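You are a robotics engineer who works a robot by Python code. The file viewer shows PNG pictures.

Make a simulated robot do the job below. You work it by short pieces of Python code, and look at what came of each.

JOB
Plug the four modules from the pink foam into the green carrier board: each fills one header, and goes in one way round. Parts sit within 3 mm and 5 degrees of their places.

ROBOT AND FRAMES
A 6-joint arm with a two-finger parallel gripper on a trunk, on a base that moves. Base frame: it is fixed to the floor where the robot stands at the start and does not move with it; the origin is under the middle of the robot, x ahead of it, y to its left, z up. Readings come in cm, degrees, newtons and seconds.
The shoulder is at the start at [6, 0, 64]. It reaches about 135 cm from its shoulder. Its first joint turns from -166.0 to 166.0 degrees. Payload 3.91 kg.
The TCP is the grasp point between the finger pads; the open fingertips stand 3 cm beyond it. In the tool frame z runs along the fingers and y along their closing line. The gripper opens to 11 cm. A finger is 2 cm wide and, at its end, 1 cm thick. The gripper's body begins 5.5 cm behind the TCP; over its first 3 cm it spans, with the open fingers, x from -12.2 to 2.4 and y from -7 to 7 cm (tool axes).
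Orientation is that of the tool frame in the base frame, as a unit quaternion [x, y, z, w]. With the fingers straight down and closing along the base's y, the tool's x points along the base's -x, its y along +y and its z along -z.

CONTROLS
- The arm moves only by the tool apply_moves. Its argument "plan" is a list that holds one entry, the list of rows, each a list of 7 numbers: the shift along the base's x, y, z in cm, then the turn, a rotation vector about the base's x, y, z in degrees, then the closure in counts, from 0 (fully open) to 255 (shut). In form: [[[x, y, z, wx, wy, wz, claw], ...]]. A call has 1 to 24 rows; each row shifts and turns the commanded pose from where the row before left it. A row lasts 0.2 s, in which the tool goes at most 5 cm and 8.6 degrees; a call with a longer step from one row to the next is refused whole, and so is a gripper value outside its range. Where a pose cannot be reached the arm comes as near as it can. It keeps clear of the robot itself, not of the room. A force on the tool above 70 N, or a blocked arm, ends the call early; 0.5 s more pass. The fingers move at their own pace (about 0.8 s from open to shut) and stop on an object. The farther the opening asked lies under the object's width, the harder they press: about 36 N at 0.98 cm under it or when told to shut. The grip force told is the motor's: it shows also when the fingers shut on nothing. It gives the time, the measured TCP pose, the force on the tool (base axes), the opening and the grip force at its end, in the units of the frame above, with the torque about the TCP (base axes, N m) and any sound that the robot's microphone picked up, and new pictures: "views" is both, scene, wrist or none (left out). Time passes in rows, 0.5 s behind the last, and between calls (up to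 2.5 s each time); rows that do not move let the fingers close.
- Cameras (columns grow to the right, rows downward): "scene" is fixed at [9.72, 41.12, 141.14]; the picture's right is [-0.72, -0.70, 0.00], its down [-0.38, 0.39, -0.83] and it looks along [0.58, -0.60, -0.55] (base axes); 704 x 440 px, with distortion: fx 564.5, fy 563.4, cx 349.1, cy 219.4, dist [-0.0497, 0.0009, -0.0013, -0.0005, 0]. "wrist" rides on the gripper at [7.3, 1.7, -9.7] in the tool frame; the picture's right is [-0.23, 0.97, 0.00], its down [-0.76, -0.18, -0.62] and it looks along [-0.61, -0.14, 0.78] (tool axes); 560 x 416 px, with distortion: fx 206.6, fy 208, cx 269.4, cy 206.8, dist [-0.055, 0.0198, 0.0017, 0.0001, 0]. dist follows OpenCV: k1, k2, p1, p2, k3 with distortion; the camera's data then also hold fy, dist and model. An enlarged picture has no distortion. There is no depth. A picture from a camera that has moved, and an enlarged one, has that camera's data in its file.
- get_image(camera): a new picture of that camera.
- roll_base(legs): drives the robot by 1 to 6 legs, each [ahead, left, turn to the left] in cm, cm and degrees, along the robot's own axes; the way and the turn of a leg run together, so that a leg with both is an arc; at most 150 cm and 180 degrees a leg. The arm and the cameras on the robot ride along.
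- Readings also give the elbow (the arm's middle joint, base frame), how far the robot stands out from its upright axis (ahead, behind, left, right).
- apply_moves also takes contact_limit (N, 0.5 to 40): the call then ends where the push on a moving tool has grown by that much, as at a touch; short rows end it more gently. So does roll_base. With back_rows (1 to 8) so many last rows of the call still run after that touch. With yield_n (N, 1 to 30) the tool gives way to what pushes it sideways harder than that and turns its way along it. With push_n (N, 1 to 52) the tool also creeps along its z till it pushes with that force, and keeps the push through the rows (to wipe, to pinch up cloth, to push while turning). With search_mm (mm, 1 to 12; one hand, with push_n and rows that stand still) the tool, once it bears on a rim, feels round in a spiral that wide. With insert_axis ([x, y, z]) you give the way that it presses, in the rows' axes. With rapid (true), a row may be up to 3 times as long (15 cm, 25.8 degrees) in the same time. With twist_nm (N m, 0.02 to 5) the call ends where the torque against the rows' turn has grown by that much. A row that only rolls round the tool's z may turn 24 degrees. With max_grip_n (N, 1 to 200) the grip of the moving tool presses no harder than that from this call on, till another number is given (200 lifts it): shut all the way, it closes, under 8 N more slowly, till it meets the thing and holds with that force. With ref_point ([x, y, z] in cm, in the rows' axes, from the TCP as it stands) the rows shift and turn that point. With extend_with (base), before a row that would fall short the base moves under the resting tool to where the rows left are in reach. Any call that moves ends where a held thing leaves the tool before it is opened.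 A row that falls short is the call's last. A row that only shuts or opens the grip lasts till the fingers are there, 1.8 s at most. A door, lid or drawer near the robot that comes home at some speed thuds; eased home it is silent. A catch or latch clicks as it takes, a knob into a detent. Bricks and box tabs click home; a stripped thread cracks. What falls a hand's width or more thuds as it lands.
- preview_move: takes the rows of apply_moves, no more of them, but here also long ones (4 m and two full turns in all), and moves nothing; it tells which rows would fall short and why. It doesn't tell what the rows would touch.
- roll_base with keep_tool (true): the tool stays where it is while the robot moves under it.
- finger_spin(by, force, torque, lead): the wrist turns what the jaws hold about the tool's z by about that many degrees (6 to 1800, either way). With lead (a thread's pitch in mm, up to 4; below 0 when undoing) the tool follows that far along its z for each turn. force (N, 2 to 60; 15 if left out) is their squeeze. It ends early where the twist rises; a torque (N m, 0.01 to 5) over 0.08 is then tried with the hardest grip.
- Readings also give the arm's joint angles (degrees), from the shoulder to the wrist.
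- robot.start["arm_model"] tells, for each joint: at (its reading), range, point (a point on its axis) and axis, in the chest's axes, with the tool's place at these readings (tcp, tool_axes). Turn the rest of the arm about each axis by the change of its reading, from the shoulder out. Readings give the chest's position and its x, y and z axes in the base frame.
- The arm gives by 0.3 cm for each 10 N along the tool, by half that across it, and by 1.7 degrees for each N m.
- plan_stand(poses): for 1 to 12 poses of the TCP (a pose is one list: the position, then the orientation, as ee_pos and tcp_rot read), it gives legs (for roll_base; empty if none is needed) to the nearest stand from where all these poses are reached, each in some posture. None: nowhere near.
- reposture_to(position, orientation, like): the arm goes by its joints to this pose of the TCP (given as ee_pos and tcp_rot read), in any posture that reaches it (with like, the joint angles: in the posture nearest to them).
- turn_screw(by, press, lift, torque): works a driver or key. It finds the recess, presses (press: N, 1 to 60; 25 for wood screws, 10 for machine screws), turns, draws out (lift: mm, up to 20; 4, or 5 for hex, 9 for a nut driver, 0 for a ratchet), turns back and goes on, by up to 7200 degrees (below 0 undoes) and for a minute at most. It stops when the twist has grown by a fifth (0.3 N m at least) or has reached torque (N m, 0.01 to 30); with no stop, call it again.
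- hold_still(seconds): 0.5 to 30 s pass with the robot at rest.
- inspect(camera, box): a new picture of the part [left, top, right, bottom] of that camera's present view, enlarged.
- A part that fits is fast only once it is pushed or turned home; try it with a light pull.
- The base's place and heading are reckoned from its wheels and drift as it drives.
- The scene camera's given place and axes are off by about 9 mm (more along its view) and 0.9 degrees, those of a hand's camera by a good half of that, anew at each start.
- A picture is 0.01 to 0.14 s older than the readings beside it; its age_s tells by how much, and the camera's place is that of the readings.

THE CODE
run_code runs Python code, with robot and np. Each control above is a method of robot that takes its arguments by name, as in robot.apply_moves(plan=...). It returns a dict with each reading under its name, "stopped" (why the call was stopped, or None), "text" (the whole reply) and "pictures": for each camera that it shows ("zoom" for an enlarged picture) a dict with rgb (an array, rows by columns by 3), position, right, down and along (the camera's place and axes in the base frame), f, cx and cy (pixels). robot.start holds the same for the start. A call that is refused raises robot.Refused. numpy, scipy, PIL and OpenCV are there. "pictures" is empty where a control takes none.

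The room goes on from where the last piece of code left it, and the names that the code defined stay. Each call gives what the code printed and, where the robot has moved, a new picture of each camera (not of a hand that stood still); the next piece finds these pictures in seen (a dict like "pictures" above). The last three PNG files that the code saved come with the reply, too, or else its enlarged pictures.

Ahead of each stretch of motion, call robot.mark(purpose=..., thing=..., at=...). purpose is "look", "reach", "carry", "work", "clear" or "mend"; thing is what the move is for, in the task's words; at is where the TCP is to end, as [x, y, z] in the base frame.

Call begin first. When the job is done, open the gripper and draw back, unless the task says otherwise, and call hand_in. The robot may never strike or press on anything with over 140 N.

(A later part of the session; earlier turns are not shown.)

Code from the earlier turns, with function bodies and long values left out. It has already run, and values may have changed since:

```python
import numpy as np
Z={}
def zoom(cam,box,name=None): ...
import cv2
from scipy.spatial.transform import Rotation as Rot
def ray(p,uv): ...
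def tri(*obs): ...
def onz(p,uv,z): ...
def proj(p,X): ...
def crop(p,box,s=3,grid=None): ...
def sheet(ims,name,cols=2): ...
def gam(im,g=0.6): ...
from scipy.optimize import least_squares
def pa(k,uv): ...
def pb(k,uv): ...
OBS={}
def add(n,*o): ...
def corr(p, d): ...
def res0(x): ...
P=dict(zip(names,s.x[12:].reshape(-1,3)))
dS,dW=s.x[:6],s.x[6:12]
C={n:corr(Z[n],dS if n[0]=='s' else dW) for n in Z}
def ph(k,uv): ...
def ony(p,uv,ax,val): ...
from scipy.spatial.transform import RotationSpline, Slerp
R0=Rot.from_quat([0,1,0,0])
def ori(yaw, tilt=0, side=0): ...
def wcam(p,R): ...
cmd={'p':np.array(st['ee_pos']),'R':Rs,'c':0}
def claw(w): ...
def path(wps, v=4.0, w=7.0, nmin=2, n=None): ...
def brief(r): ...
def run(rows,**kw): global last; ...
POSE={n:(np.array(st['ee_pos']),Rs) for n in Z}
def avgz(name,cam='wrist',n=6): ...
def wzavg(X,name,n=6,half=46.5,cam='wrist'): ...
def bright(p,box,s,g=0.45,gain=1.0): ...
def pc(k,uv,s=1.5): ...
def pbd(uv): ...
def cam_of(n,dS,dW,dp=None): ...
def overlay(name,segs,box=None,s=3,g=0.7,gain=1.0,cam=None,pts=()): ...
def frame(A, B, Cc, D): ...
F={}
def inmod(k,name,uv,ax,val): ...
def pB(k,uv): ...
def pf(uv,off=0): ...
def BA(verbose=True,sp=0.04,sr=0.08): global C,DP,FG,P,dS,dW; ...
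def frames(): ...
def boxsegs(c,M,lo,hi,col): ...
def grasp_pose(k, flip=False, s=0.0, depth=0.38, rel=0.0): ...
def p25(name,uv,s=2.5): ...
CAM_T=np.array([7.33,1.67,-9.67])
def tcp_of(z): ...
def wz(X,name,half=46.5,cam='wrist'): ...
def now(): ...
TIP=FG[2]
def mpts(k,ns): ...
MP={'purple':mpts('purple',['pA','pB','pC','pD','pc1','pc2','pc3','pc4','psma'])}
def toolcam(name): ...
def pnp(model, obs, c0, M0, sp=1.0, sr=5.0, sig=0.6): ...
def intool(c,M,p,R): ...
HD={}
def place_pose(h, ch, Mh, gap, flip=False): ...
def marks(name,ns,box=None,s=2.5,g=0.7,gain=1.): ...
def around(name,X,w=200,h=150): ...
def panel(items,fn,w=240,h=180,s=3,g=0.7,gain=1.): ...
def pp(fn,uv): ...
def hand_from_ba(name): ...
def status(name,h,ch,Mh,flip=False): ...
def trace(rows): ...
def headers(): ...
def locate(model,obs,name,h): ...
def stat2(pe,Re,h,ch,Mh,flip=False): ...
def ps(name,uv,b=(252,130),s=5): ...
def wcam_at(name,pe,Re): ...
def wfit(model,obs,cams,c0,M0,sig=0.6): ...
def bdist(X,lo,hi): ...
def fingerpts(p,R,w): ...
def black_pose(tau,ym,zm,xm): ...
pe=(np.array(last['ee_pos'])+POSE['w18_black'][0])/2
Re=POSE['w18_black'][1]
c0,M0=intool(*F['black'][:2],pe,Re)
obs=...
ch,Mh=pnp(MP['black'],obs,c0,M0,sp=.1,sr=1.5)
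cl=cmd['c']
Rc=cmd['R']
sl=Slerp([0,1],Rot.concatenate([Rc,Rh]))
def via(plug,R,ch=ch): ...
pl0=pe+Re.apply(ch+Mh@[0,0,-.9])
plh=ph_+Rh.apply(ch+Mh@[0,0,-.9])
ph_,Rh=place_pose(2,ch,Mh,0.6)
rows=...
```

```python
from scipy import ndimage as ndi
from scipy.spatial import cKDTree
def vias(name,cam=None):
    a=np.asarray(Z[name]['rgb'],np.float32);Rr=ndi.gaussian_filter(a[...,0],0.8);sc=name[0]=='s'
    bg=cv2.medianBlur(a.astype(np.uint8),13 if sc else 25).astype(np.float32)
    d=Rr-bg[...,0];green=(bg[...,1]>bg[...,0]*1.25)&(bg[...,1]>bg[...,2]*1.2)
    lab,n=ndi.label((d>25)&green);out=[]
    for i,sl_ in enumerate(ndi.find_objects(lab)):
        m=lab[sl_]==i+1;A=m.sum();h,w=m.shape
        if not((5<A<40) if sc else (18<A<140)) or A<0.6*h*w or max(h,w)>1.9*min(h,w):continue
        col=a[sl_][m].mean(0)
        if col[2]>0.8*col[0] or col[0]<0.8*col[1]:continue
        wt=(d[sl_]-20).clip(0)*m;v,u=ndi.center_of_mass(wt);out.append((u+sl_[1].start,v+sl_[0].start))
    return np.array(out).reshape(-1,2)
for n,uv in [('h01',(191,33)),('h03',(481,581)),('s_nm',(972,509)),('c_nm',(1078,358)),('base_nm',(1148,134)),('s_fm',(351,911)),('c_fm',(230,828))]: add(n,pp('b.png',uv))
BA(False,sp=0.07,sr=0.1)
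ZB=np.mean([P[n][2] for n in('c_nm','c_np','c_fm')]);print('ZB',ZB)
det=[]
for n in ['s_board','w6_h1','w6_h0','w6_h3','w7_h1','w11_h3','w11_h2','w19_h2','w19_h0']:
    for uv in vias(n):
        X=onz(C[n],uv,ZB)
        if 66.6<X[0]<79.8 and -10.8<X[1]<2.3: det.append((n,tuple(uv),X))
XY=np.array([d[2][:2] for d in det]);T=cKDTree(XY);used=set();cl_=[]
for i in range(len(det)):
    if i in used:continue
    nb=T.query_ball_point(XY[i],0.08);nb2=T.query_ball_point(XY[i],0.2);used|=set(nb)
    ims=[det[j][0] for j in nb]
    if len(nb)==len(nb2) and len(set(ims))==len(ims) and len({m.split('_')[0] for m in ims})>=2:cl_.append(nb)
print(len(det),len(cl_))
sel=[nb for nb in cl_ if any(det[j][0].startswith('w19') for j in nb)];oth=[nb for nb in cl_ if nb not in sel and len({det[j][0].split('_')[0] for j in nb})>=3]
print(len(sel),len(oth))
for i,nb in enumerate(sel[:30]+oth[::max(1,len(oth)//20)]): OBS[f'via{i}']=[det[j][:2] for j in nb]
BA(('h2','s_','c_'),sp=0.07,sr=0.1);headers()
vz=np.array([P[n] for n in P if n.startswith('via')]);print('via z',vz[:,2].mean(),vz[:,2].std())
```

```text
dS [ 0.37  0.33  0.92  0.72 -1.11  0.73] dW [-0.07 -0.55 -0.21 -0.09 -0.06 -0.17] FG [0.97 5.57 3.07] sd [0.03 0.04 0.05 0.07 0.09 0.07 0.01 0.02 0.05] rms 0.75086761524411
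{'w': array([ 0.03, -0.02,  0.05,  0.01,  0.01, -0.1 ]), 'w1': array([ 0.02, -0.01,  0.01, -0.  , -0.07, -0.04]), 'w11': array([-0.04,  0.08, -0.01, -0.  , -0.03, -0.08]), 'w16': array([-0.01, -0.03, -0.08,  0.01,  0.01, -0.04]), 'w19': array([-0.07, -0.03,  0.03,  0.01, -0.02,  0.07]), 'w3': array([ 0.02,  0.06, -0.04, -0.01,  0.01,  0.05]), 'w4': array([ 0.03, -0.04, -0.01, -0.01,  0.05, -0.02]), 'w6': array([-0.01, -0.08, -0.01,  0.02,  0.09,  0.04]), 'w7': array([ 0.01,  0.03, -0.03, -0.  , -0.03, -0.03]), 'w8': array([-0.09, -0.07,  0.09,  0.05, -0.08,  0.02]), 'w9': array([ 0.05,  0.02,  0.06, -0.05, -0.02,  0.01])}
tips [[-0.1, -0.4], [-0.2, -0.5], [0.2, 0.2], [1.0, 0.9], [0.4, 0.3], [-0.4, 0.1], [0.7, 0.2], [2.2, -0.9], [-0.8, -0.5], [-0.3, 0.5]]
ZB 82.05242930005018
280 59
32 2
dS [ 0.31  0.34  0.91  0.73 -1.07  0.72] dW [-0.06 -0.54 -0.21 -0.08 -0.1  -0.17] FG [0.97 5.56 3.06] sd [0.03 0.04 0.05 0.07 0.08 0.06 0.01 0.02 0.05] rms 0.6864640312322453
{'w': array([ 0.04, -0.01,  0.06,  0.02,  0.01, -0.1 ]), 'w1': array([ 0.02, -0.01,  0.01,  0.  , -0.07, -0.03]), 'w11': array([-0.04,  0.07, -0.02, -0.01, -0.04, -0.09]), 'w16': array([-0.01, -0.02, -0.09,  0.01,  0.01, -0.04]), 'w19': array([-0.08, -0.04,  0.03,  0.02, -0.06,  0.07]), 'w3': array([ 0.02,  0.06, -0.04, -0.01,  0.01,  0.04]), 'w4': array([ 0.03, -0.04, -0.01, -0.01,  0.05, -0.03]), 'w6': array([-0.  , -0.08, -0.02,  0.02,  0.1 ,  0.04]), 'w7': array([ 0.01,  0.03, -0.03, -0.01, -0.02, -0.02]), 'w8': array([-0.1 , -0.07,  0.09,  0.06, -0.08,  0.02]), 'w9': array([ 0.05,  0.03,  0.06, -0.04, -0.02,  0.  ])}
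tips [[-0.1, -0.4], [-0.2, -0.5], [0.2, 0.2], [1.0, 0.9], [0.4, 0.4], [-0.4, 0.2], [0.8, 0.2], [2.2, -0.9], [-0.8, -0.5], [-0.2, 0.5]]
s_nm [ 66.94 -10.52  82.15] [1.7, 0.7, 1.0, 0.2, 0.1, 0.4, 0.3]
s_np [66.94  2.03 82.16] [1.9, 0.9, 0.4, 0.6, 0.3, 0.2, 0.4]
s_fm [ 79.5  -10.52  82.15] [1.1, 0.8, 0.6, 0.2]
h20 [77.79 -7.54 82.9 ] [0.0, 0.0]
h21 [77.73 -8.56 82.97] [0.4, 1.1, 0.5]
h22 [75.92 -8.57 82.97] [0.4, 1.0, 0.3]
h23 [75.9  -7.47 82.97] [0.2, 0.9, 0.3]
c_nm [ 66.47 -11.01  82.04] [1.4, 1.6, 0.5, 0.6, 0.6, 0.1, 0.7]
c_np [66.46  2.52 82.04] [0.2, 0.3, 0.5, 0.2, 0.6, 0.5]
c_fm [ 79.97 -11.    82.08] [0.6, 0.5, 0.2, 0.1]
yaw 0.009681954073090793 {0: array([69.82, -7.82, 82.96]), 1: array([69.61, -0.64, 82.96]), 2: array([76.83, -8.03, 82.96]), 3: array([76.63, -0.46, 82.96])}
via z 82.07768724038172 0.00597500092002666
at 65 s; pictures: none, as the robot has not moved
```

```python
def headers():
    Rz=np.eye(3);zt=np.median([P[n][2] for n in P if n[0]=='h'])
    for k,key in {0:180,1:0,2:-90,3:90}.items():
        Q=np.array([np.mean([onz(C[i],uv,zt) for i,uv in OBS[f'h{k}{j}'] if not i.startswith('w1_')],0) for j in range(4)])
        HD[k]=(Q.mean(0),Rot.from_euler('z',key+90+0.05,degrees=True).as_matrix());print(k,Q.mean(0).round(3).tolist(),np.linalg.norm(Q-np.roll(Q,1,0),axis=1),Q[:,:2].round(2).tolist())
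headers()
F['black']=frame(P['kA'],P['kD'],P['kC'],P['kB']);MP['black']=mpts('black',[n for n in P if n[0]=='k'])
pe,Re=hand_from_ba('w19_h2')
obs=[(n,p25('w19_h2',uv)) for n,uv in [('kD',(997,223)),('kC',(279,372)),('kr2',(594,789)),('kr3',(522,494)),('kr4',(916,409)),('kg1',(545,771)),('kg3',(320,505)),('kg4',(474,476)),('kv',(687,364))]]
so=[(n,ps('s19_h2',uv,(252,100))) for n,uv in [('kB',(72,383)),('kD',(823,452)),('kr2',(262,222))]]
cams={'w19_h2':C['w19_h2'],'s19_h2':cam_of('s19_h2',dS,dW)}
x1=wfit(MP['black'],obs,cams,HD[2][0]+[0,0,1.0],HD[2][1]);x=wfit(MP['black'],obs+so,cams,HD[2][0]+[0,0,1.0],HD[2][1])
Mw=Rot.from_rotvec(np.radians(x[3:])).as_matrix()@HD[2][1];cw=HD[2][0]+[0,0,1.0]+x[:3];print('plug end',cw-0.95*Mw[:,2]-HD[2][0])
ch,Mh=intool(cw,Mw,pe,Re);print(ch,Mh.round(3))
overlay('s19_h2',boxsegs(cw,Mw,(-.65,-.3,-.95),(.65,.3,-.16),'yellow')+boxsegs(*HD[2],(-.91,-.55,-.88),(.91,.55,0),'red'),(282,180,422,280),8,0.5,1.5,cam=cams['s19_h2']).save('a.png')
```

```text
0 [69.819, -7.818, 82.967] [1.09 2.63 1.09 2.62] [[70.36, -6.51], [70.37, -9.14], [69.28, -9.12], [69.27, -6.51]]
1 [69.621, -0.644, 82.967] [1.08 2.23 1.08 2.25] [[70.15, 0.47], [70.16, -1.76], [69.09, -1.77], [69.08, 0.48]]
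2 [76.823, -8.019, 82.967] [1.86 1.11 1.83 1.1 ] [[77.76, -7.47], [77.73, -8.57], [75.91, -8.57], [75.9, -7.47]]
3 [76.607, -0.449, 82.967] [3.03 1.09 3.01 1.1 ] [[78.12, 0.1], [78.12, -0.99], [75.11, -1.0], [75.08, 0.1]]
offset from place [ 0.08  0.14  0.4  -0.4   0.34 -0.28] sd [0.01 0.01 0.03 0.29 0.27 0.13] res [0.2 1.  0.2 1.3 0.2 0.5 0.4 0.9 1.6]
offset from place [ 0.09  0.14  0.41 -0.14  0.18 -0.33] sd [0.   0.01 0.01 0.26 0.22 0.13] res [0.6 1.3 0.1 1.3 0.  0.8 0.4 1.  1.2 1.2 0.6 0.4]
plug end [0.08 0.14 0.46]
[0.   0.15 3.41] [[-0.   -0.95  0.3 ]
 [-1.    0.    0.  ]
 [-0.   -0.3  -0.95]]
at 65 s; pictures: a.png
```

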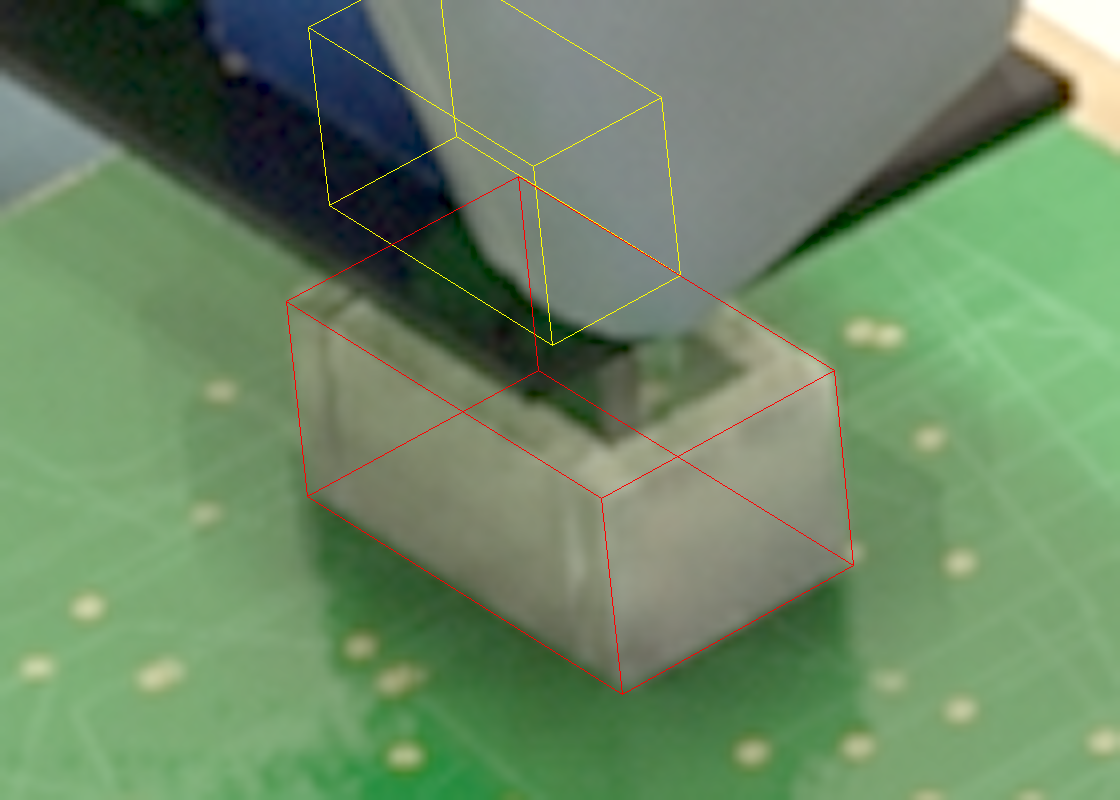

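```python
ZB=vz[:,2].mean()
VM=np.array([onz(C[n],uv,ZB) for n in ['w6_h1','w6_h0','w11_h3','w11_h2','w19_h2','w19_h0'] for uv in vias(n)])
def autoloc(names,h):
    pe,Re=POSE[names[0]];D={n:vias(n) for n in names};T=cKDTree(VM[:,:2])
    X=np.array([onz(wcam_at(n,pe,Re),uv,ZB)[:2] for n in names for uv in D[n]])
    best=max(((T.query(X+[a,b])[0]<0.05).sum(),a,b) for a in np.arange(-.36,.37,.03) for b in np.arange(-.36,.37,.03))
    pe2=pe+[best[1],best[2],0];Re2=Re;c=HD[h][0]
    for thr in(0.09,0.05):
        model={};obs=[]
        for n in names:
            q=wcam_at(n,pe2,Re2)
            for uv in D[n]:
                d,j=T.query(onz(q,uv,ZB)[:2])
                if d<thr:model[j]=VM[j]-c;obs.append((j,(n,uv)))
        c0,M0=intool(c,np.eye(3),pe2,Re2);M00=Re.inv().as_matrix();cams={n:toolcam(n) for n in names}
        def res(x):
            M=Rot.from_rotvec(np.radians(x[3:])).as_matrix()@M00
            return np.concatenate([(proj(cams[i],c0+x[:3]+M@model[n])[0]-uv)/0.5 for n,(i,uv) in obs]+[x[:3]/.3,x[3:]/.15])
        s=least_squares(res,np.zeros(6),loss='soft_l1');Re2=Rot.from_matrix((Rot.from_rotvec(np.radians(s.x[3:])).as_matrix()@M00).T);pe2=c-Re2.apply(c0+s.x[:3])
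    print('matched',len(obs),'rms px',round(float(np.sqrt(np.mean(s.fun[:-6]**2))*.5),2),'hand',pe2);return pe2,Re2
def stat3(pe,Re,h,flip=False):
    cw=pe+Re.apply(ch);Mw=Re.as_matrix()@Mh;c,M=HD[h];M=M@np.diag([-1,-1,1.]) if flip else M
    e=cw-0.95*Mw[:,2]-c;print('plug end - header top',e.round(3).tolist(),'pcb top above rim',round(cw[2]-c[2],3),'tilt',np.degrees(Rot.from_matrix(Mw@M.T).as_rotvec()));return e
stat3(*autoloc(['w19_h2','w19_h0'],2),2)
cl=cmd['c'];p_rim=pe+[-0.08,-0.14,-0.46]
rows=[[-0.05,-0.09,-0.05,0.05,-0.05,0.15,cl],[-0.02,-0.05,-0.1,0.05,-0.05,0.15,cl]]+[[0,0,-0.17,0,0,0,cl]]*6
r=run(rows,contact_limit=6,views='wrist')
wzavg(HD[2][0]+[0,0,1.],'w20_h2',n=2,half=50);wzavg(HD[0][0],'w20_h0',n=1)
pe,Re=autoloc(['w20_h2','w20_h0'],2);e=stat3(pe,Re,2)
overlay('w20_h2',[],s=2.5,g=0.55,cam=wcam_at('w20_h2',pe,Re),pts=[(pe+Re.apply(ch+Mh@v),'red') for v in MP['black'].values()]).save('a.png')
```

```text
matched 61 rms px 0.01 hand [77.08 -6.84 87.62]
plug end - header top [0.083, 0.14, 0.459] pcb top above rim 1.409 tilt [-0.15  0.19 -0.33]
{'stopped': "stopped in row 8: the force on the tool changed by as much as was asked; the commanded pose now lies on the row's line, as far along as the tool got", 't': 67.1, 'ee_pos': [76.9, -7.17, 87.05], 'tcp_rot': [0.7, -0.698, 0.106, 0.106], 'force': [2.0, -0.5, -0.4], 'wrist_torque': [0.02, -0.06, 0.02], 'gripper_width': 2.89, 'finger_force': 33.5, 'joint angles': [0.8, 12.5, 0.0, 97.0, -18.2, 70.8, -84.9]} []
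cmd [76.9  -7.17 87.05] err [0. 0. 0.] [0. 0. 0.]
matched 56 rms px 0.26 hand [76.97 -7.04 86.96]
plug end - header top [0.012, -0.022, -0.207] pcb top above rim 0.743 tilt [ 0.3  -0.15  0.21]
at 67 s; pictures: scene, wrist, a.png
```

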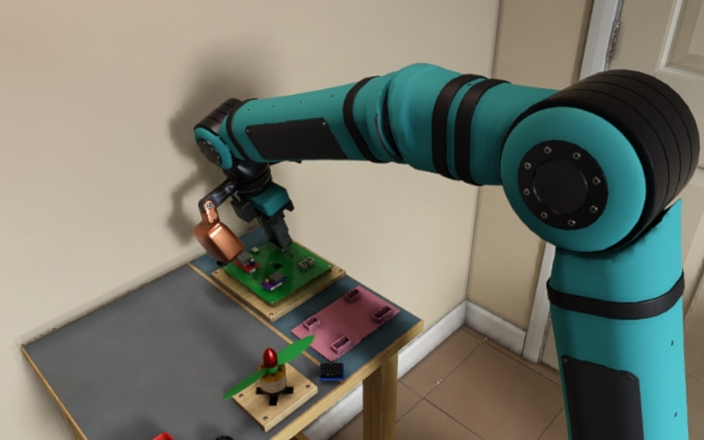

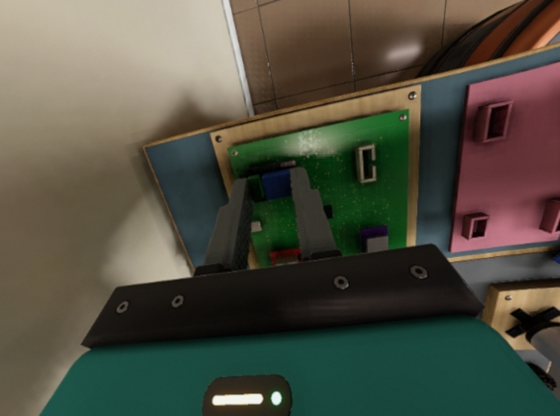

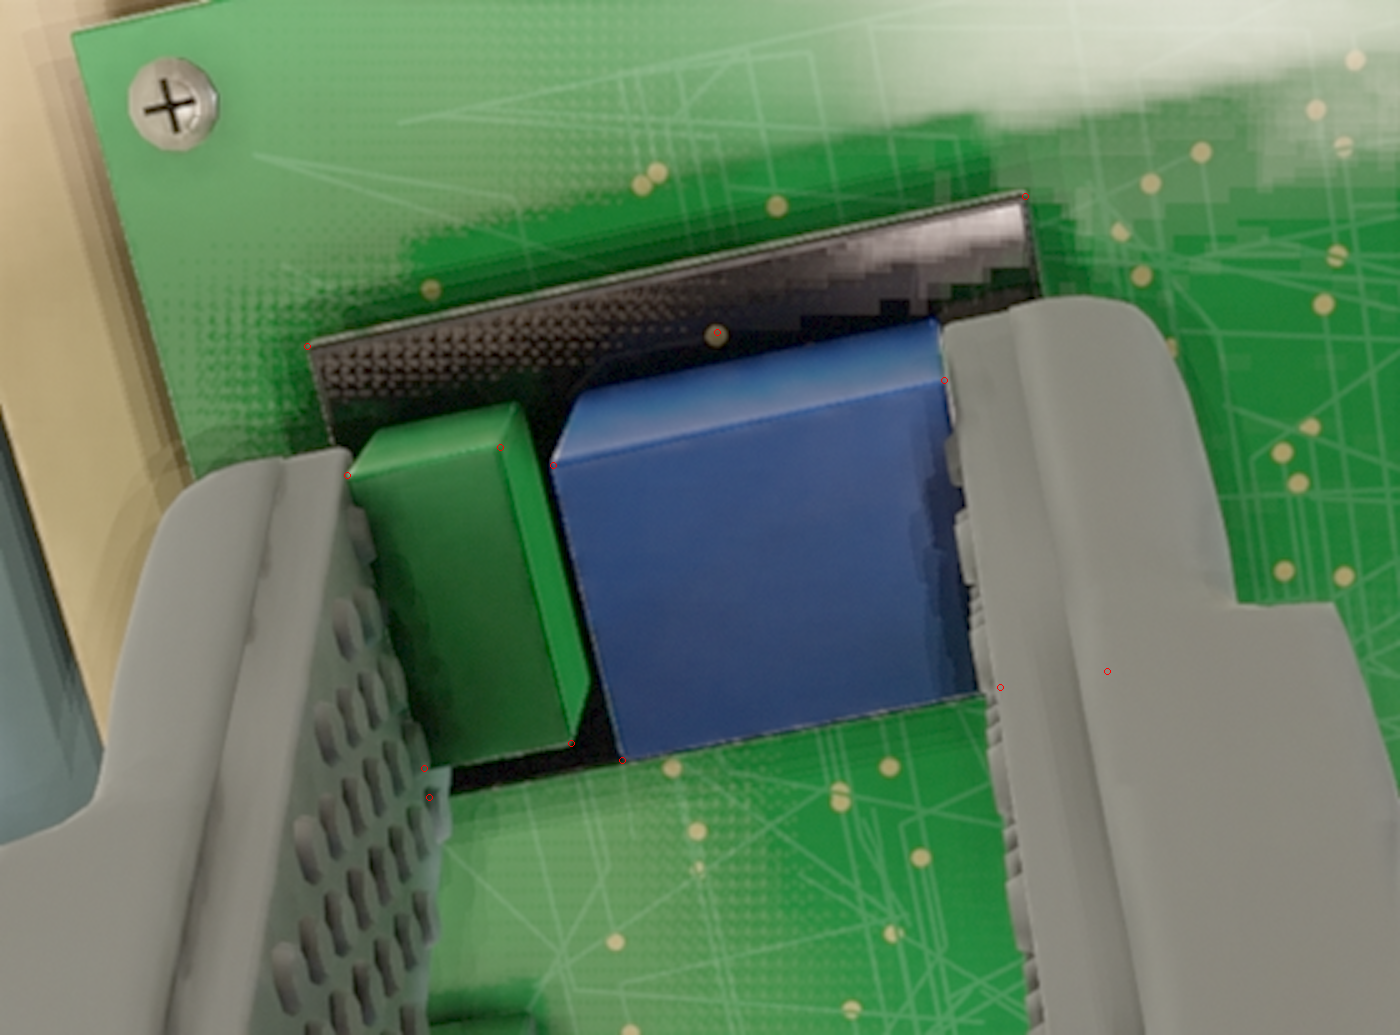

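```python
robot.mark(purpose='work',thing='black relay module',at=[float(v) for v in pe+[0,0,-0.56]])
r=run([[0,0,-0.15,0,0,0,cl]]*10,contact_limit=25,views='wrist')
wzavg(HD[2][0]+[0,0,.5],'w21_h2',n=2,half=50);wzavg(HD[0][0],'w21_h0',n=1)
pe,Re=autoloc(['w21_h2','w21_h0'],2);e=stat3(pe,Re,2)
overlay('w21_h2',[],s=2.5,g=0.55,cam=wcam_at('w21_h2',pe,Re),pts=[(pe+Re.apply(ch+Mh@v),'red') for v in MP['black'].values()]).save('a.png')
```

```text
{'stopped': None, 't': 69.3, 'ee_pos': [76.93, -7.06, 86.44], 'tcp_rot': [0.699, -0.698, 0.111, 0.108], 'force': [0.1, -4.7, 20.5], 'wrist_torque': [-0.37, 0.11, 0.03], 'gripper_width': 2.89, 'finger_force': 33.7, 'joint angles': [0.6, 12.8, 0.0, 97.4, -19.0, 70.2, -84.1]} ['heard: snap']
cmd [76.9  -7.17 85.55] err [0.03 0.11 0.89] [-0.57 -0.25 -0.04]
matched 52 rms px 0.33 hand [76.97 -6.99 86.34]
plug end - header top [0.016, -0.026, -0.814] pcb top above rim 0.136 tilt [-0.38 -0.29  0.15]
at 69 s; pictures: scene, wrist, a.png
```

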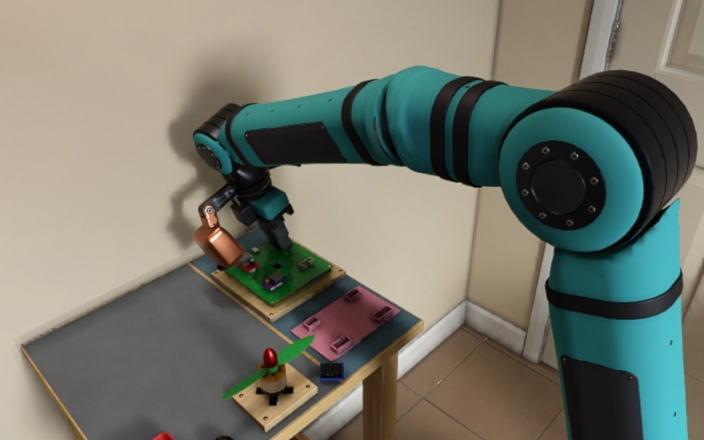

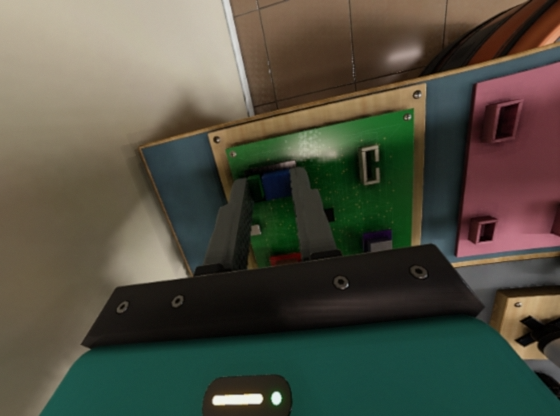

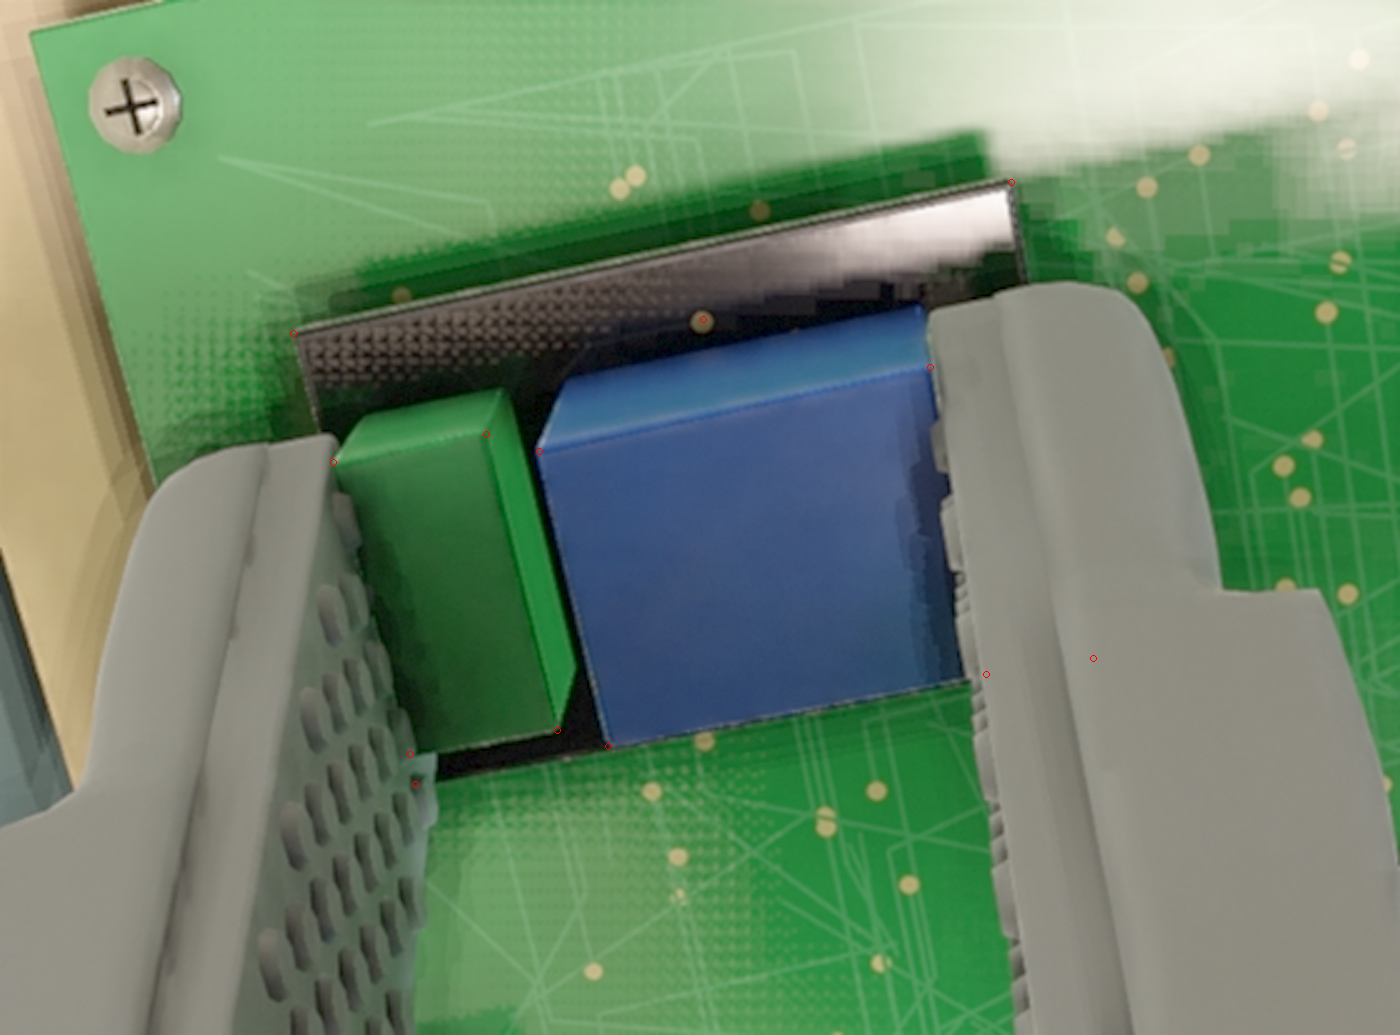

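```python
r=run([[0,0,0.39,0,0,0,cl]]*3+[[0,0,0,0,0,0,cl]]*2);print(r['text'][:200])
wzavg(HD[2][0]+[0,0,.5],'w22_h2',n=1,half=50);wzavg(HD[0][0],'w22_h0',n=1)
pe,Re=autoloc(['w22_h2','w22_h0'],2);e=stat3(pe,Re,2)
F['blue']=frame(P['bA'],P['bD'],P['bC'],P['bB']);MP['blue']=mpts('blue',['bA','bB','bC','bD','bd1','bd2','bd3','bd4']);print(F['blue'],MP['blue'])
nose=tri((C['s_prop'],(348,107)),(C['w_prop'],(402,108)))[0];print('nose',nose,'tip',P['proptip'])
def blue_pose(tau=8,depth=0.4):
    c,M,_,_=F['blue']
    Rt=Rot.from_matrix(np.stack([M[:,0],-M[:,1],-M[:,2]],1))*Rot.from_euler('y',-tau,degrees=True)
    return c-depth*M[:,2]-Rt.apply([0,0,TIP]),Rt
pg,Rg=blue_pose();ax=Rg.apply([0,0,-1]);print(pg,(Rg*R0.inv()).as_euler('ZYX',degrees=True))
blade=np.array([onz(C['w9_prop'],p25('w9_prop',uv)[1],P['proptip'][2]) for uv in [(418,630),(428,663),(545,472),(590,658),(700,357),(868,232),(1200,10),(917,550),(1290,397)]]);print(blade)
print('tool coords nose',Rg.inv().apply(nose-pg),'blade',Rg.inv().apply(blade-pg))
```

```text
{'stopped': None, 't': 70.4, 'ee_pos': [76.94, -7.1, 86.45], 'tcp_rot': [0.701, -0.697, 0.107, 0.107], 'force': [1.8, -4.3, -7.0], 'wrist_torque': [-0.09, 0.0, 0.03], 'gripper_width': 2.89, 'finger_force': 33.9, 'joint angles': [0.8, 12.7, 0.0, 97.4, -18.4, 70.4, -84.6]} []
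cmd [76.9  -7.17 86.72] err [ 0.04  0.07 -0.27] [-0.16  0.02  0.16]
t: 70.4
ee_pos: [76.94, -7.1, 86.45]
tcp_rot: [0.701, -0.697, 0.107, 0.107]
force: [1.8, -4.3, -7.0]
mean force: [0.47, -3.6, -4.69]
wrist_torque: [-0.09, 0.0, 0.03]
gripper_width: 2.89
finger_force: 
matched 52 rms px 0.28 hand [76.98 -7.02 86.36]
plug end - header top [0.014, -0.021, -0.812] pcb top above rim 0.138 tilt [ 0.09 -0.08  0.15]
(array([50.49,  4.76, 80.87]), array([[-0.7 ,  0.71, -0.02],
       [-0.71, -0.7 ,  0.01],
       [-0.01,  0.02,  1.  ]]), np.float64(3.35856678490168), np.float64(2.9832324013788383)) {'bA': array([-1.68,  1.49, -0.01]), 'bB': array([1.69, 1.5 , 0.01]), 'bC': array([ 1.67, -1.5 , -0.01]), 'bD': array([-1.67, -1.49,  0.01]), 'bd1': array([-1.47,  0.89,  0.66]), 'bd2': array([1.47, 0.91, 0.71]), 'bd3': array([ 1.47, -1.24,  0.71]), 'bd4': array([-1.47, -1.25,  0.73])}
nose [52.98 12.59 89.2 ] tip [53.26  5.03 86.05]
[50.14  4.49 83.47] [45.59 -8.39 -1.27]
[[53.13  5.02 86.05]
 [53.35  5.04 86.05]
 [52.64  5.81 86.05]
 [53.82  5.93 86.05]
 [52.49  6.63 86.05]
 [52.34  7.44 86.05]
 [52.18  8.86 86.05]
 [54.15  7.72 86.05]
 [54.32  9.55 86.05]]
tool coords nose [-8.53  3.54 -4.61] blade [[-2.82 -1.81 -2.15]
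 [-2.99 -1.96 -2.12]
 [-3.04 -0.91 -2.13]
 [-3.94 -1.67 -1.98]
 [-3.51 -0.22 -2.08]
 [-3.98  0.45 -2.02]
 [-4.88  1.56 -1.92]
 [-5.43 -0.65 -1.79]
 [-6.85  0.52 -1.6 ]]
at 70 s; pictures: scene, wrist, 324_zoom.png, 326_zoom.png
```

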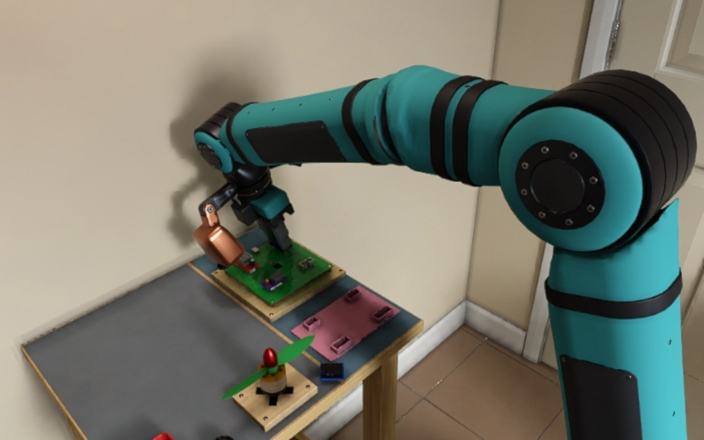

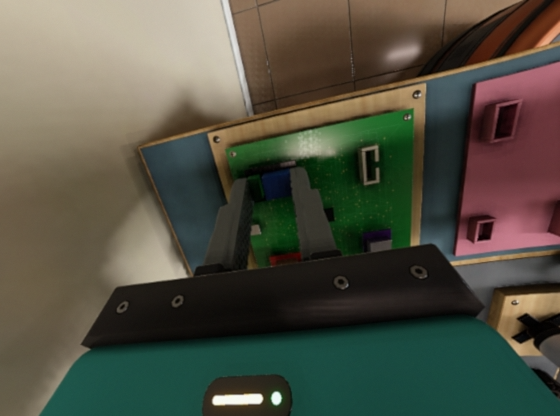

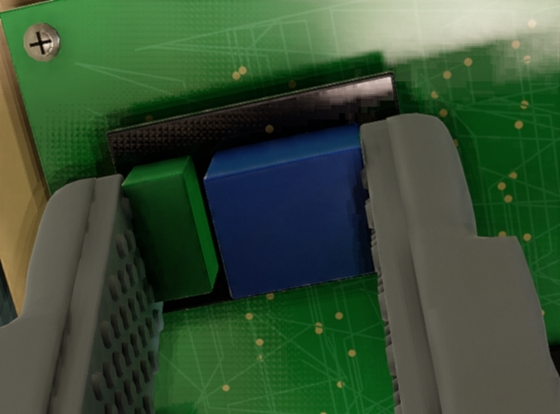

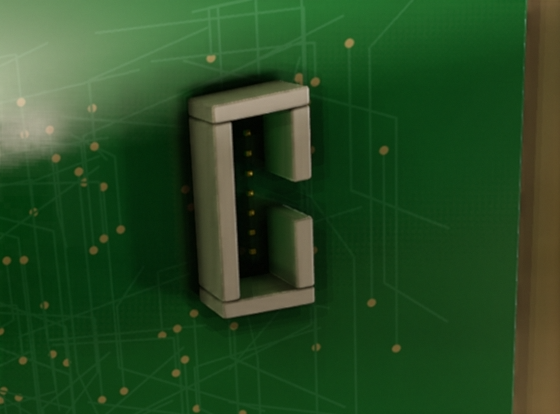

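```python
cmd['p']=pe+[0,0.05,0.23];cmd['R']=Re;co=claw(4.0)
pg,Rg=blue_pose(11,0.35);ax=Rg.apply([0,0,-1]);a0=Re.apply([0,0,-1])
robot.mark(purpose='clear',thing='black relay module',at=[float(v) for v in cmd['p']+2.4*a0])
r=run([[0,0,-0.1,0,0,0,co],[0,0,0,0,0,0,co]]+[[*map(float,a0*d),0,0,0,co] for d in(0.5,1.0,1.0)])
robot.mark(purpose='reach',thing='blue display module',at=[float(v) for v in pg])
sl=Slerp([0,1],Rot.concatenate([cmd['R'],Rg]))
rows=path([(np.array([66,-4,91.0]),sl(.45),co),(np.array([54,0.2,91.2]),sl(.9),co),(pg+ax*6.0+[0.3,-0.3,0],Rg,co),(pg+ax*3.5,Rg,claw(3.9)),(pg+ax*1.7,Rg,claw(3.9))],v=2.8)
ok=True
for p,R in trace(rows):
    X=R.inv().apply(np.vstack([blade,nose])-p)
    d=min(bdist(X,(-1.3,-3.6,-5.5),(1.3,3.6,3.1)).min(),bdist(X,(-12.2,-7,-14),(2.4,7,-5.5)).min());ok&=d>1
    print('tip',p+R.apply([0,0,TIP]),'prop clearance',round(d,2))
pv=robot.preview_move(plan=[rows])['text'];print(pv)
if ok and pv.startswith('every'):
    r=run(rows,views='both')
    wzavg(F['blue'][0],'w23_blue',n=2,half=52);marks('w23_blue',list(MP['blue']),g=0.6).save('a.png')
    wzavg(HD[2][0],'s23_h2',n=2,half=58,cam='scene');overlay('s23_h2',[],(252,100,452,290),5).save('c.png')
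```

```text
{'stopped': None, 't': 71.9, 'ee_pos': [76.83, -6.35, 88.8], 'tcp_rot': [0.701, -0.697, 0.107, 0.107], 'force': [-0.5, 0.3, 0.3], 'wrist_torque': [-0.02, -0.02, 0.0], 'gripper_width': 3.97, 'finger_force': 0.1, 'joint angles': [0.2, 12.1, 0.0, 95.5, -18.1, 72.9, -84.9]} []
cmd [76.98 -6.22 88.87] err [-0.15 -0.13 -0.07] [0.   0.07 0.14]
tip [76.18 -6.98 86.17] prop clearance 16.04
tip [74.6  -6.64 86.58] prop clearance 15.33
tip [72.24 -6.07 87.13] prop clearance 14.45
tip [69.91 -5.44 87.59] prop clearance 13.68
tip [67.59 -4.76 87.89] prop clearance 12.83
tip [65.29 -4.04 88.  ] prop clearance 11.31
tip [62.95 -3.26 88.05] prop clearance 9.05
tip [60.62 -2.4  88.1 ] prop clearance 6.83
tip [58.33 -1.47 88.14] prop clearance 4.77
tip [56.13 -0.45 88.18] prop clearance 3.15
tip [54.05  0.65 88.19] prop clearance 2.58
tip [51.6  2.1 87.7] prop clearance 2.61
tip [49.94  3.49 86.68] prop clearance 2.2
tip [49.92  4.2  84.63] prop clearance 1.75
tip [50.08  4.46 82.98] prop clearance 1.78
tip [50.23  4.55 82.18] prop clearance 1.78
every row is in reach
{'stopped': None, 't': 76.1, 'ee_pos': [49.73, 4.17, 85.27], 'tcp_rot': [-0.384, 0.918, 0.026, 0.096], 'force': [0.3, -0.6, 0.4], 'wrist_torque': [-0.01, 0.04, 0.03], 'gripper_width': 3.97, 'finger_force': 0.1, 'joint angles': [-2.2, -15.9, 0.0, 128.6, 8.0, 58.3, -46.9]} []
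cmd [49.77  4.16 85.16] err [-0.04  0.01  0.11] [-0.22 -0.11 -0.16]
at 76 s; pictures: scene, wrist, a.png, c.png
```

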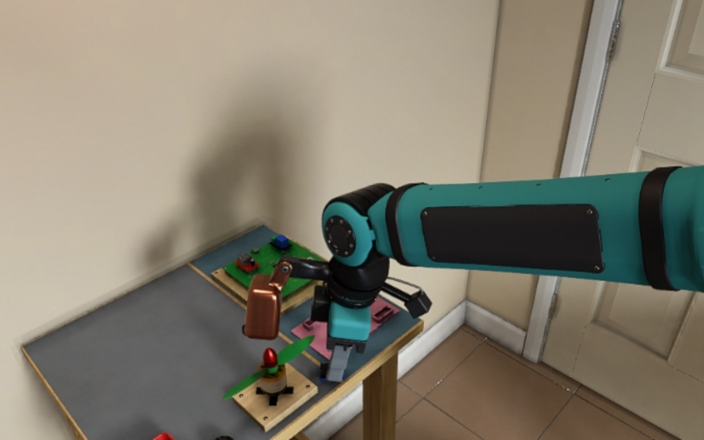

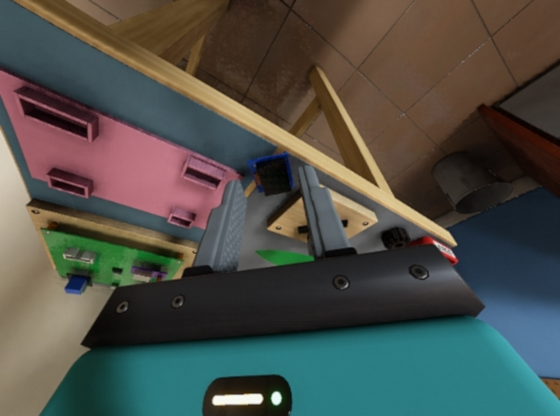

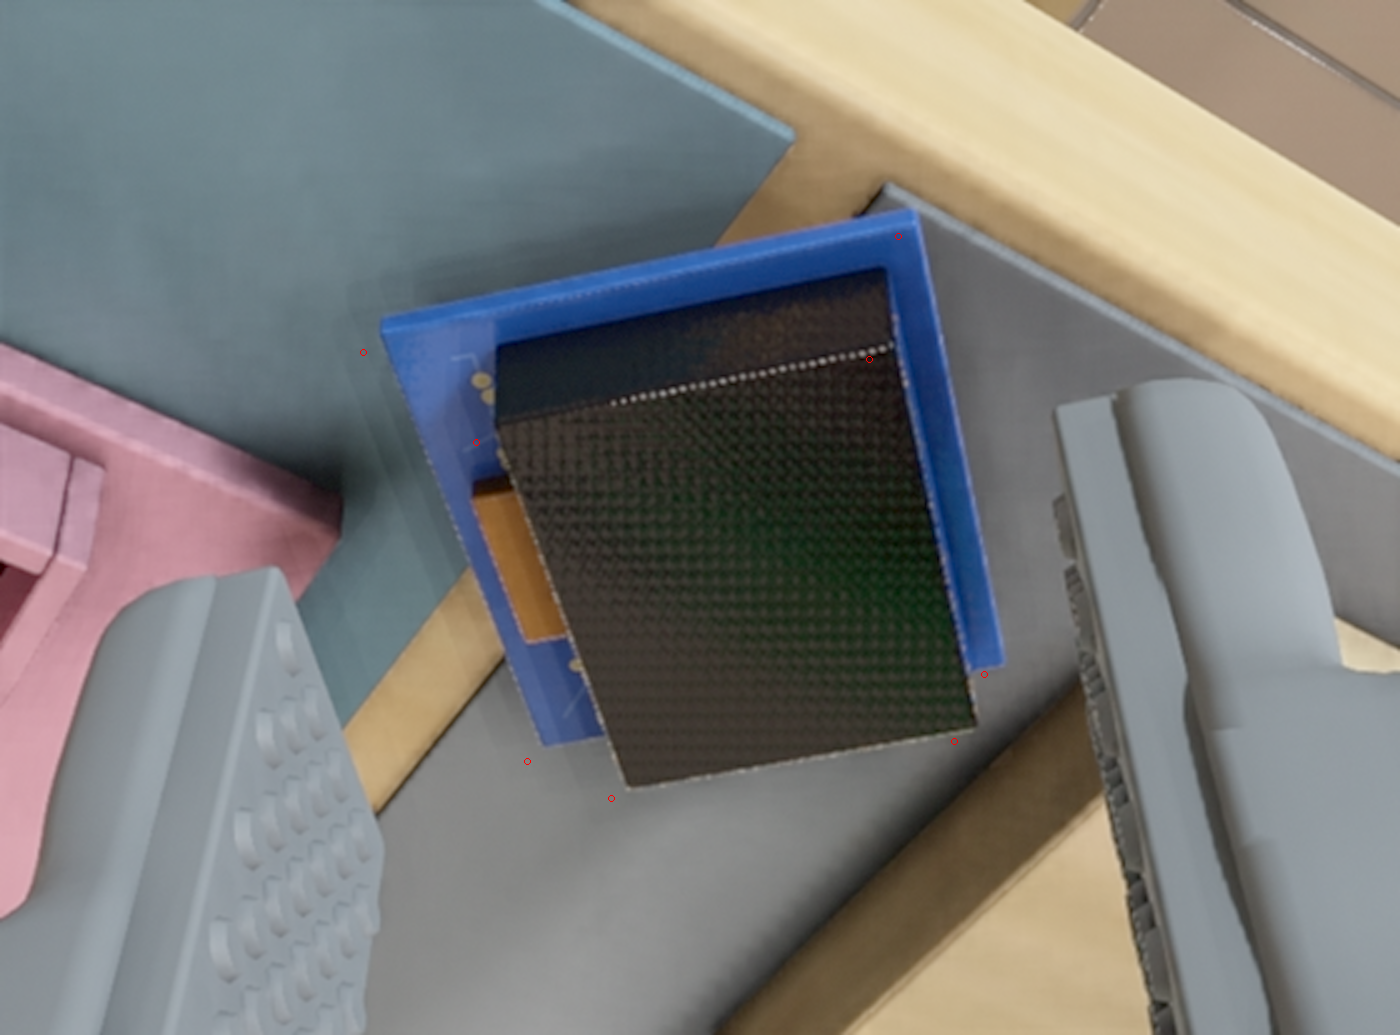

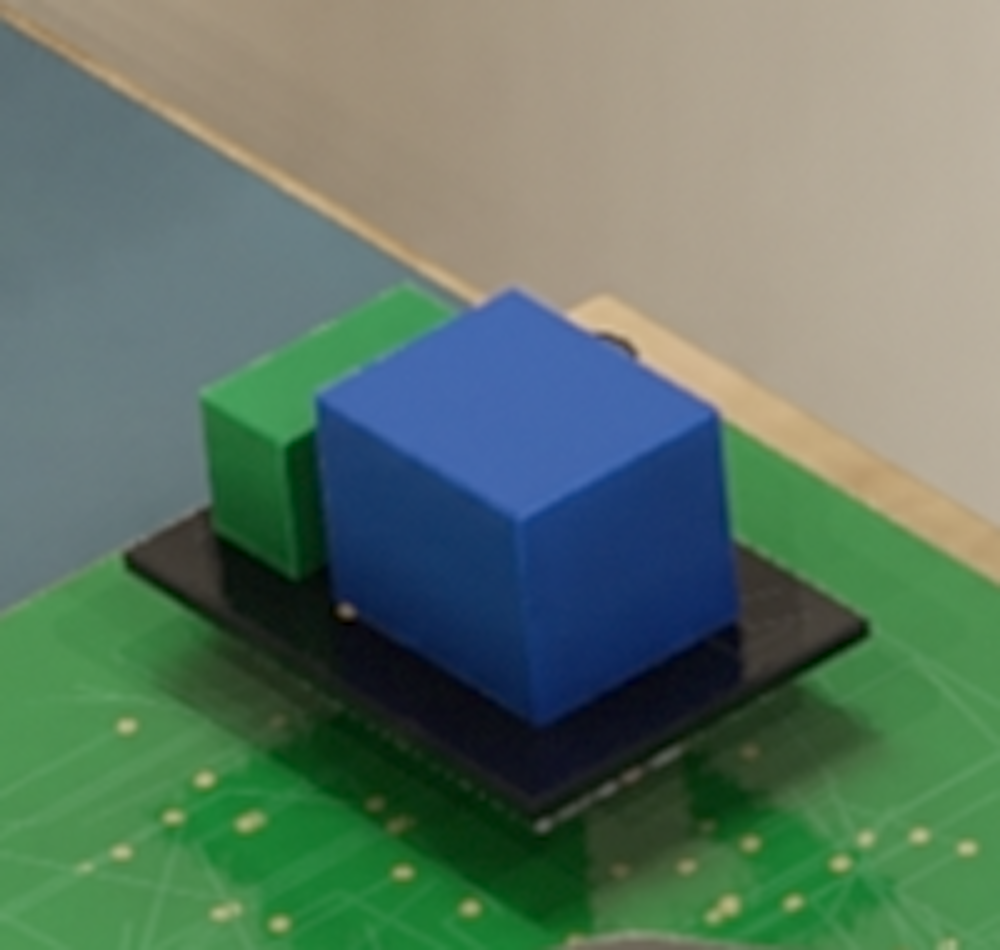

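```python
for n,uv in [('bA',(543,746)),('bB',(380,338)),('bC',(920,226)),('bD',(1004,665)),('bd1',(627,789)),('bd2',(494,428)),('bd3',(895,345)),('bd4',(978,727)),('mat',(796,139)),('foam_mp',(343,535))]: add(n,p25('w23_blue',uv))
BA(('b','mat','foam'),sp=0.07,sr=0.1);headers()
F['blue']=frame(P['bA'],P['bD'],P['bC'],P['bB']);MP['blue']=mpts('blue',list(MP['blue']))
ZB=np.mean([P[n][2] for n in P if n.startswith('via')]);VM=np.array([onz(C[n],uv,ZB) for n in ['w6_h1','w6_h0','w11_h3','w11_h2','w19_h2','w19_h0'] for uv in vias(n)])
pg,Rg=blue_pose(11,0.37);pe,Re=hand_from_ba('w23_blue');print(pg,pe,'tool',Rg.inv().apply(pg-pe),np.degrees((Rg*Re.inv()).as_rotvec()))
print('foam clearance',bdist(fingerpts(pg,Rg,3.97),(P['foam_mp'][0],-12,70),(61,P['foam_mp'][1],P['foam_mp'][2])).min())
cmd['p'],cmd['R']=pe.copy(),Re
r=run(path([(pg+[0.05,0,-0.03],Rg,cmd['c'])],v=0.8),contact_limit=4)
print('off',np.array(r['ee_pos'])-pg,now()[0]-pg)
wzavg(F['blue'][0],'w24_blue',n=2,half=50);marks('w24_blue',list(MP['blue']),g=0.6).save('a.png')
```

```text
dS [ 0.31  0.34  0.88  0.73 -1.07  0.71] dW [-0.06 -0.54 -0.21 -0.07 -0.09 -0.18] FG [0.97 5.56 3.06] sd [0.03 0.04 0.05 0.06 0.08 0.06 0.01 0.02 0.05] rms 0.705702247980566
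{'w': array([ 0.04, -0.02,  0.08,  0.02,  0.03, -0.11]), 'w1': array([ 0.01, -0.02,  0.01,  0.01, -0.04, -0.03]), 'w11': array([-0.04,  0.08, -0.01, -0.01, -0.04, -0.09]), 'w16': array([-0.02, -0.02, -0.09,  0.01,  0.01, -0.04]), 'w19': array([-0.08, -0.03,  0.03,  0.02, -0.05,  0.06]), 'w23': array([ 0.15, -0.02, -0.03, -0.01, -0.06,  0.02]), 'w3': array([ 0.01,  0.06, -0.04, -0.01,  0.02,  0.04]), 'w4': array([ 0.02, -0.04, -0.01, -0.01,  0.05, -0.03]), 'w6': array([-0.01, -0.07, -0.01,  0.01,  0.1 ,  0.04]), 'w7': array([ 0.  ,  0.04, -0.03, -0.01, -0.02, -0.03]), 'w8': array([-0.1 , -0.06,  0.09,  0.06, -0.08,  0.01]), 'w9': array([ 0.04,  0.03,  0.06, -0.03, -0.  ,  0.02])}
tips [[-0.0, -0.4], [-0.1, -0.4], [0.3, 0.2], [1.0, 0.9], [0.3, 0.5], [-0.5, 0.3], [0.8, 0.3], [2.2, -1.0], [-0.8, -0.6], [-0.3, 0.4]]
bA [52.72  4.92 80.89] [0.6, 0.4, 1.4, 0.6, 1.1]
bB [50.36  2.51 80.9 ] [1.1, 0.4, 0.8, 0.6, 0.5]
bC [48.25  4.62 80.85] [3.4, 0.6, 0.8, 0.5]
bd1 [52.13  5.19 81.57] [0.6, 1.1, 0.3, 0.7]
bd2 [50.08  3.09 81.59] [1.3, 1.8, 0.3, 0.3, 0.4]
bd3 [48.54  4.61 81.54] [1.1, 0.7, 1.7, 0.2]
bd4 [50.6   6.7  81.56] [0.7, 1.6, 0.5, 1.3]
foam_pp [61.14  3.25 80.28] [1.0, 2.6]
foam_mp [52.25  3.2  80.31] [1.4, 2.0, 0.4]
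base_nm [ 65.64 -11.83  81.  ] [0.5, 0.9, 0.9, 0.2, 0.7, 0.6, 0.4]
mat [48.67  4.15 79.91] [0.9, 0.5, 0.8]
bD [50.59  7.   80.86] [0.3, 0.4, 0.5]
0 [69.814, -7.815, 82.966] [1.09 2.63 1.09 2.62] [[70.35, -6.5], [70.37, -9.13], [69.27, -9.12], [69.27, -6.5]]
1 [69.615, -0.639, 82.966] [1.08 2.23 1.08 2.25] [[70.15, 0.48], [70.16, -1.75], [69.08, -1.76], [69.07, 0.49]]
2 [76.82, -8.015, 82.966] [1.86 1.11 1.83 1.1 ] [[77.75, -7.46], [77.73, -8.57], [75.9, -8.56], [75.89, -7.47]]
3 [76.603, -0.443, 82.966] [3.03 1.1  3.01 1.1 ] [[78.11, 0.11], [78.12, -0.99], [75.1, -1.0], [75.08, 0.1]]
[50.05  4.38 83.49] [49.82  4.13 85.3 ] tool [0.01 0.04 1.84] [0.15 0.65 0.17]
foam clearance 0.13414608998279687
{'stopped': None, 't': 77.5, 'ee_pos': [50.04, 4.13, 83.44], 'tcp_rot': [-0.384, 0.918, 0.032, 0.094], 'force': [-0.7, 1.0, -0.1], 'wrist_torque': [0.02, 0.02, 0.02], 'gripper_width': 3.97, 'finger_force': 0.0, 'joint angles': [-2.0, -14.9, 0.0, 129.7, 8.6, 56.5, -47.7]} []
cmd [50.1   4.38 83.46] err [-0.06 -0.25 -0.02] [ 0.32 -0.26 -0.16]
off [-0.01 -0.25 -0.05] [ 0.   -0.28 -0.01]
at 78 s; pictures: scene, wrist, a.png
```

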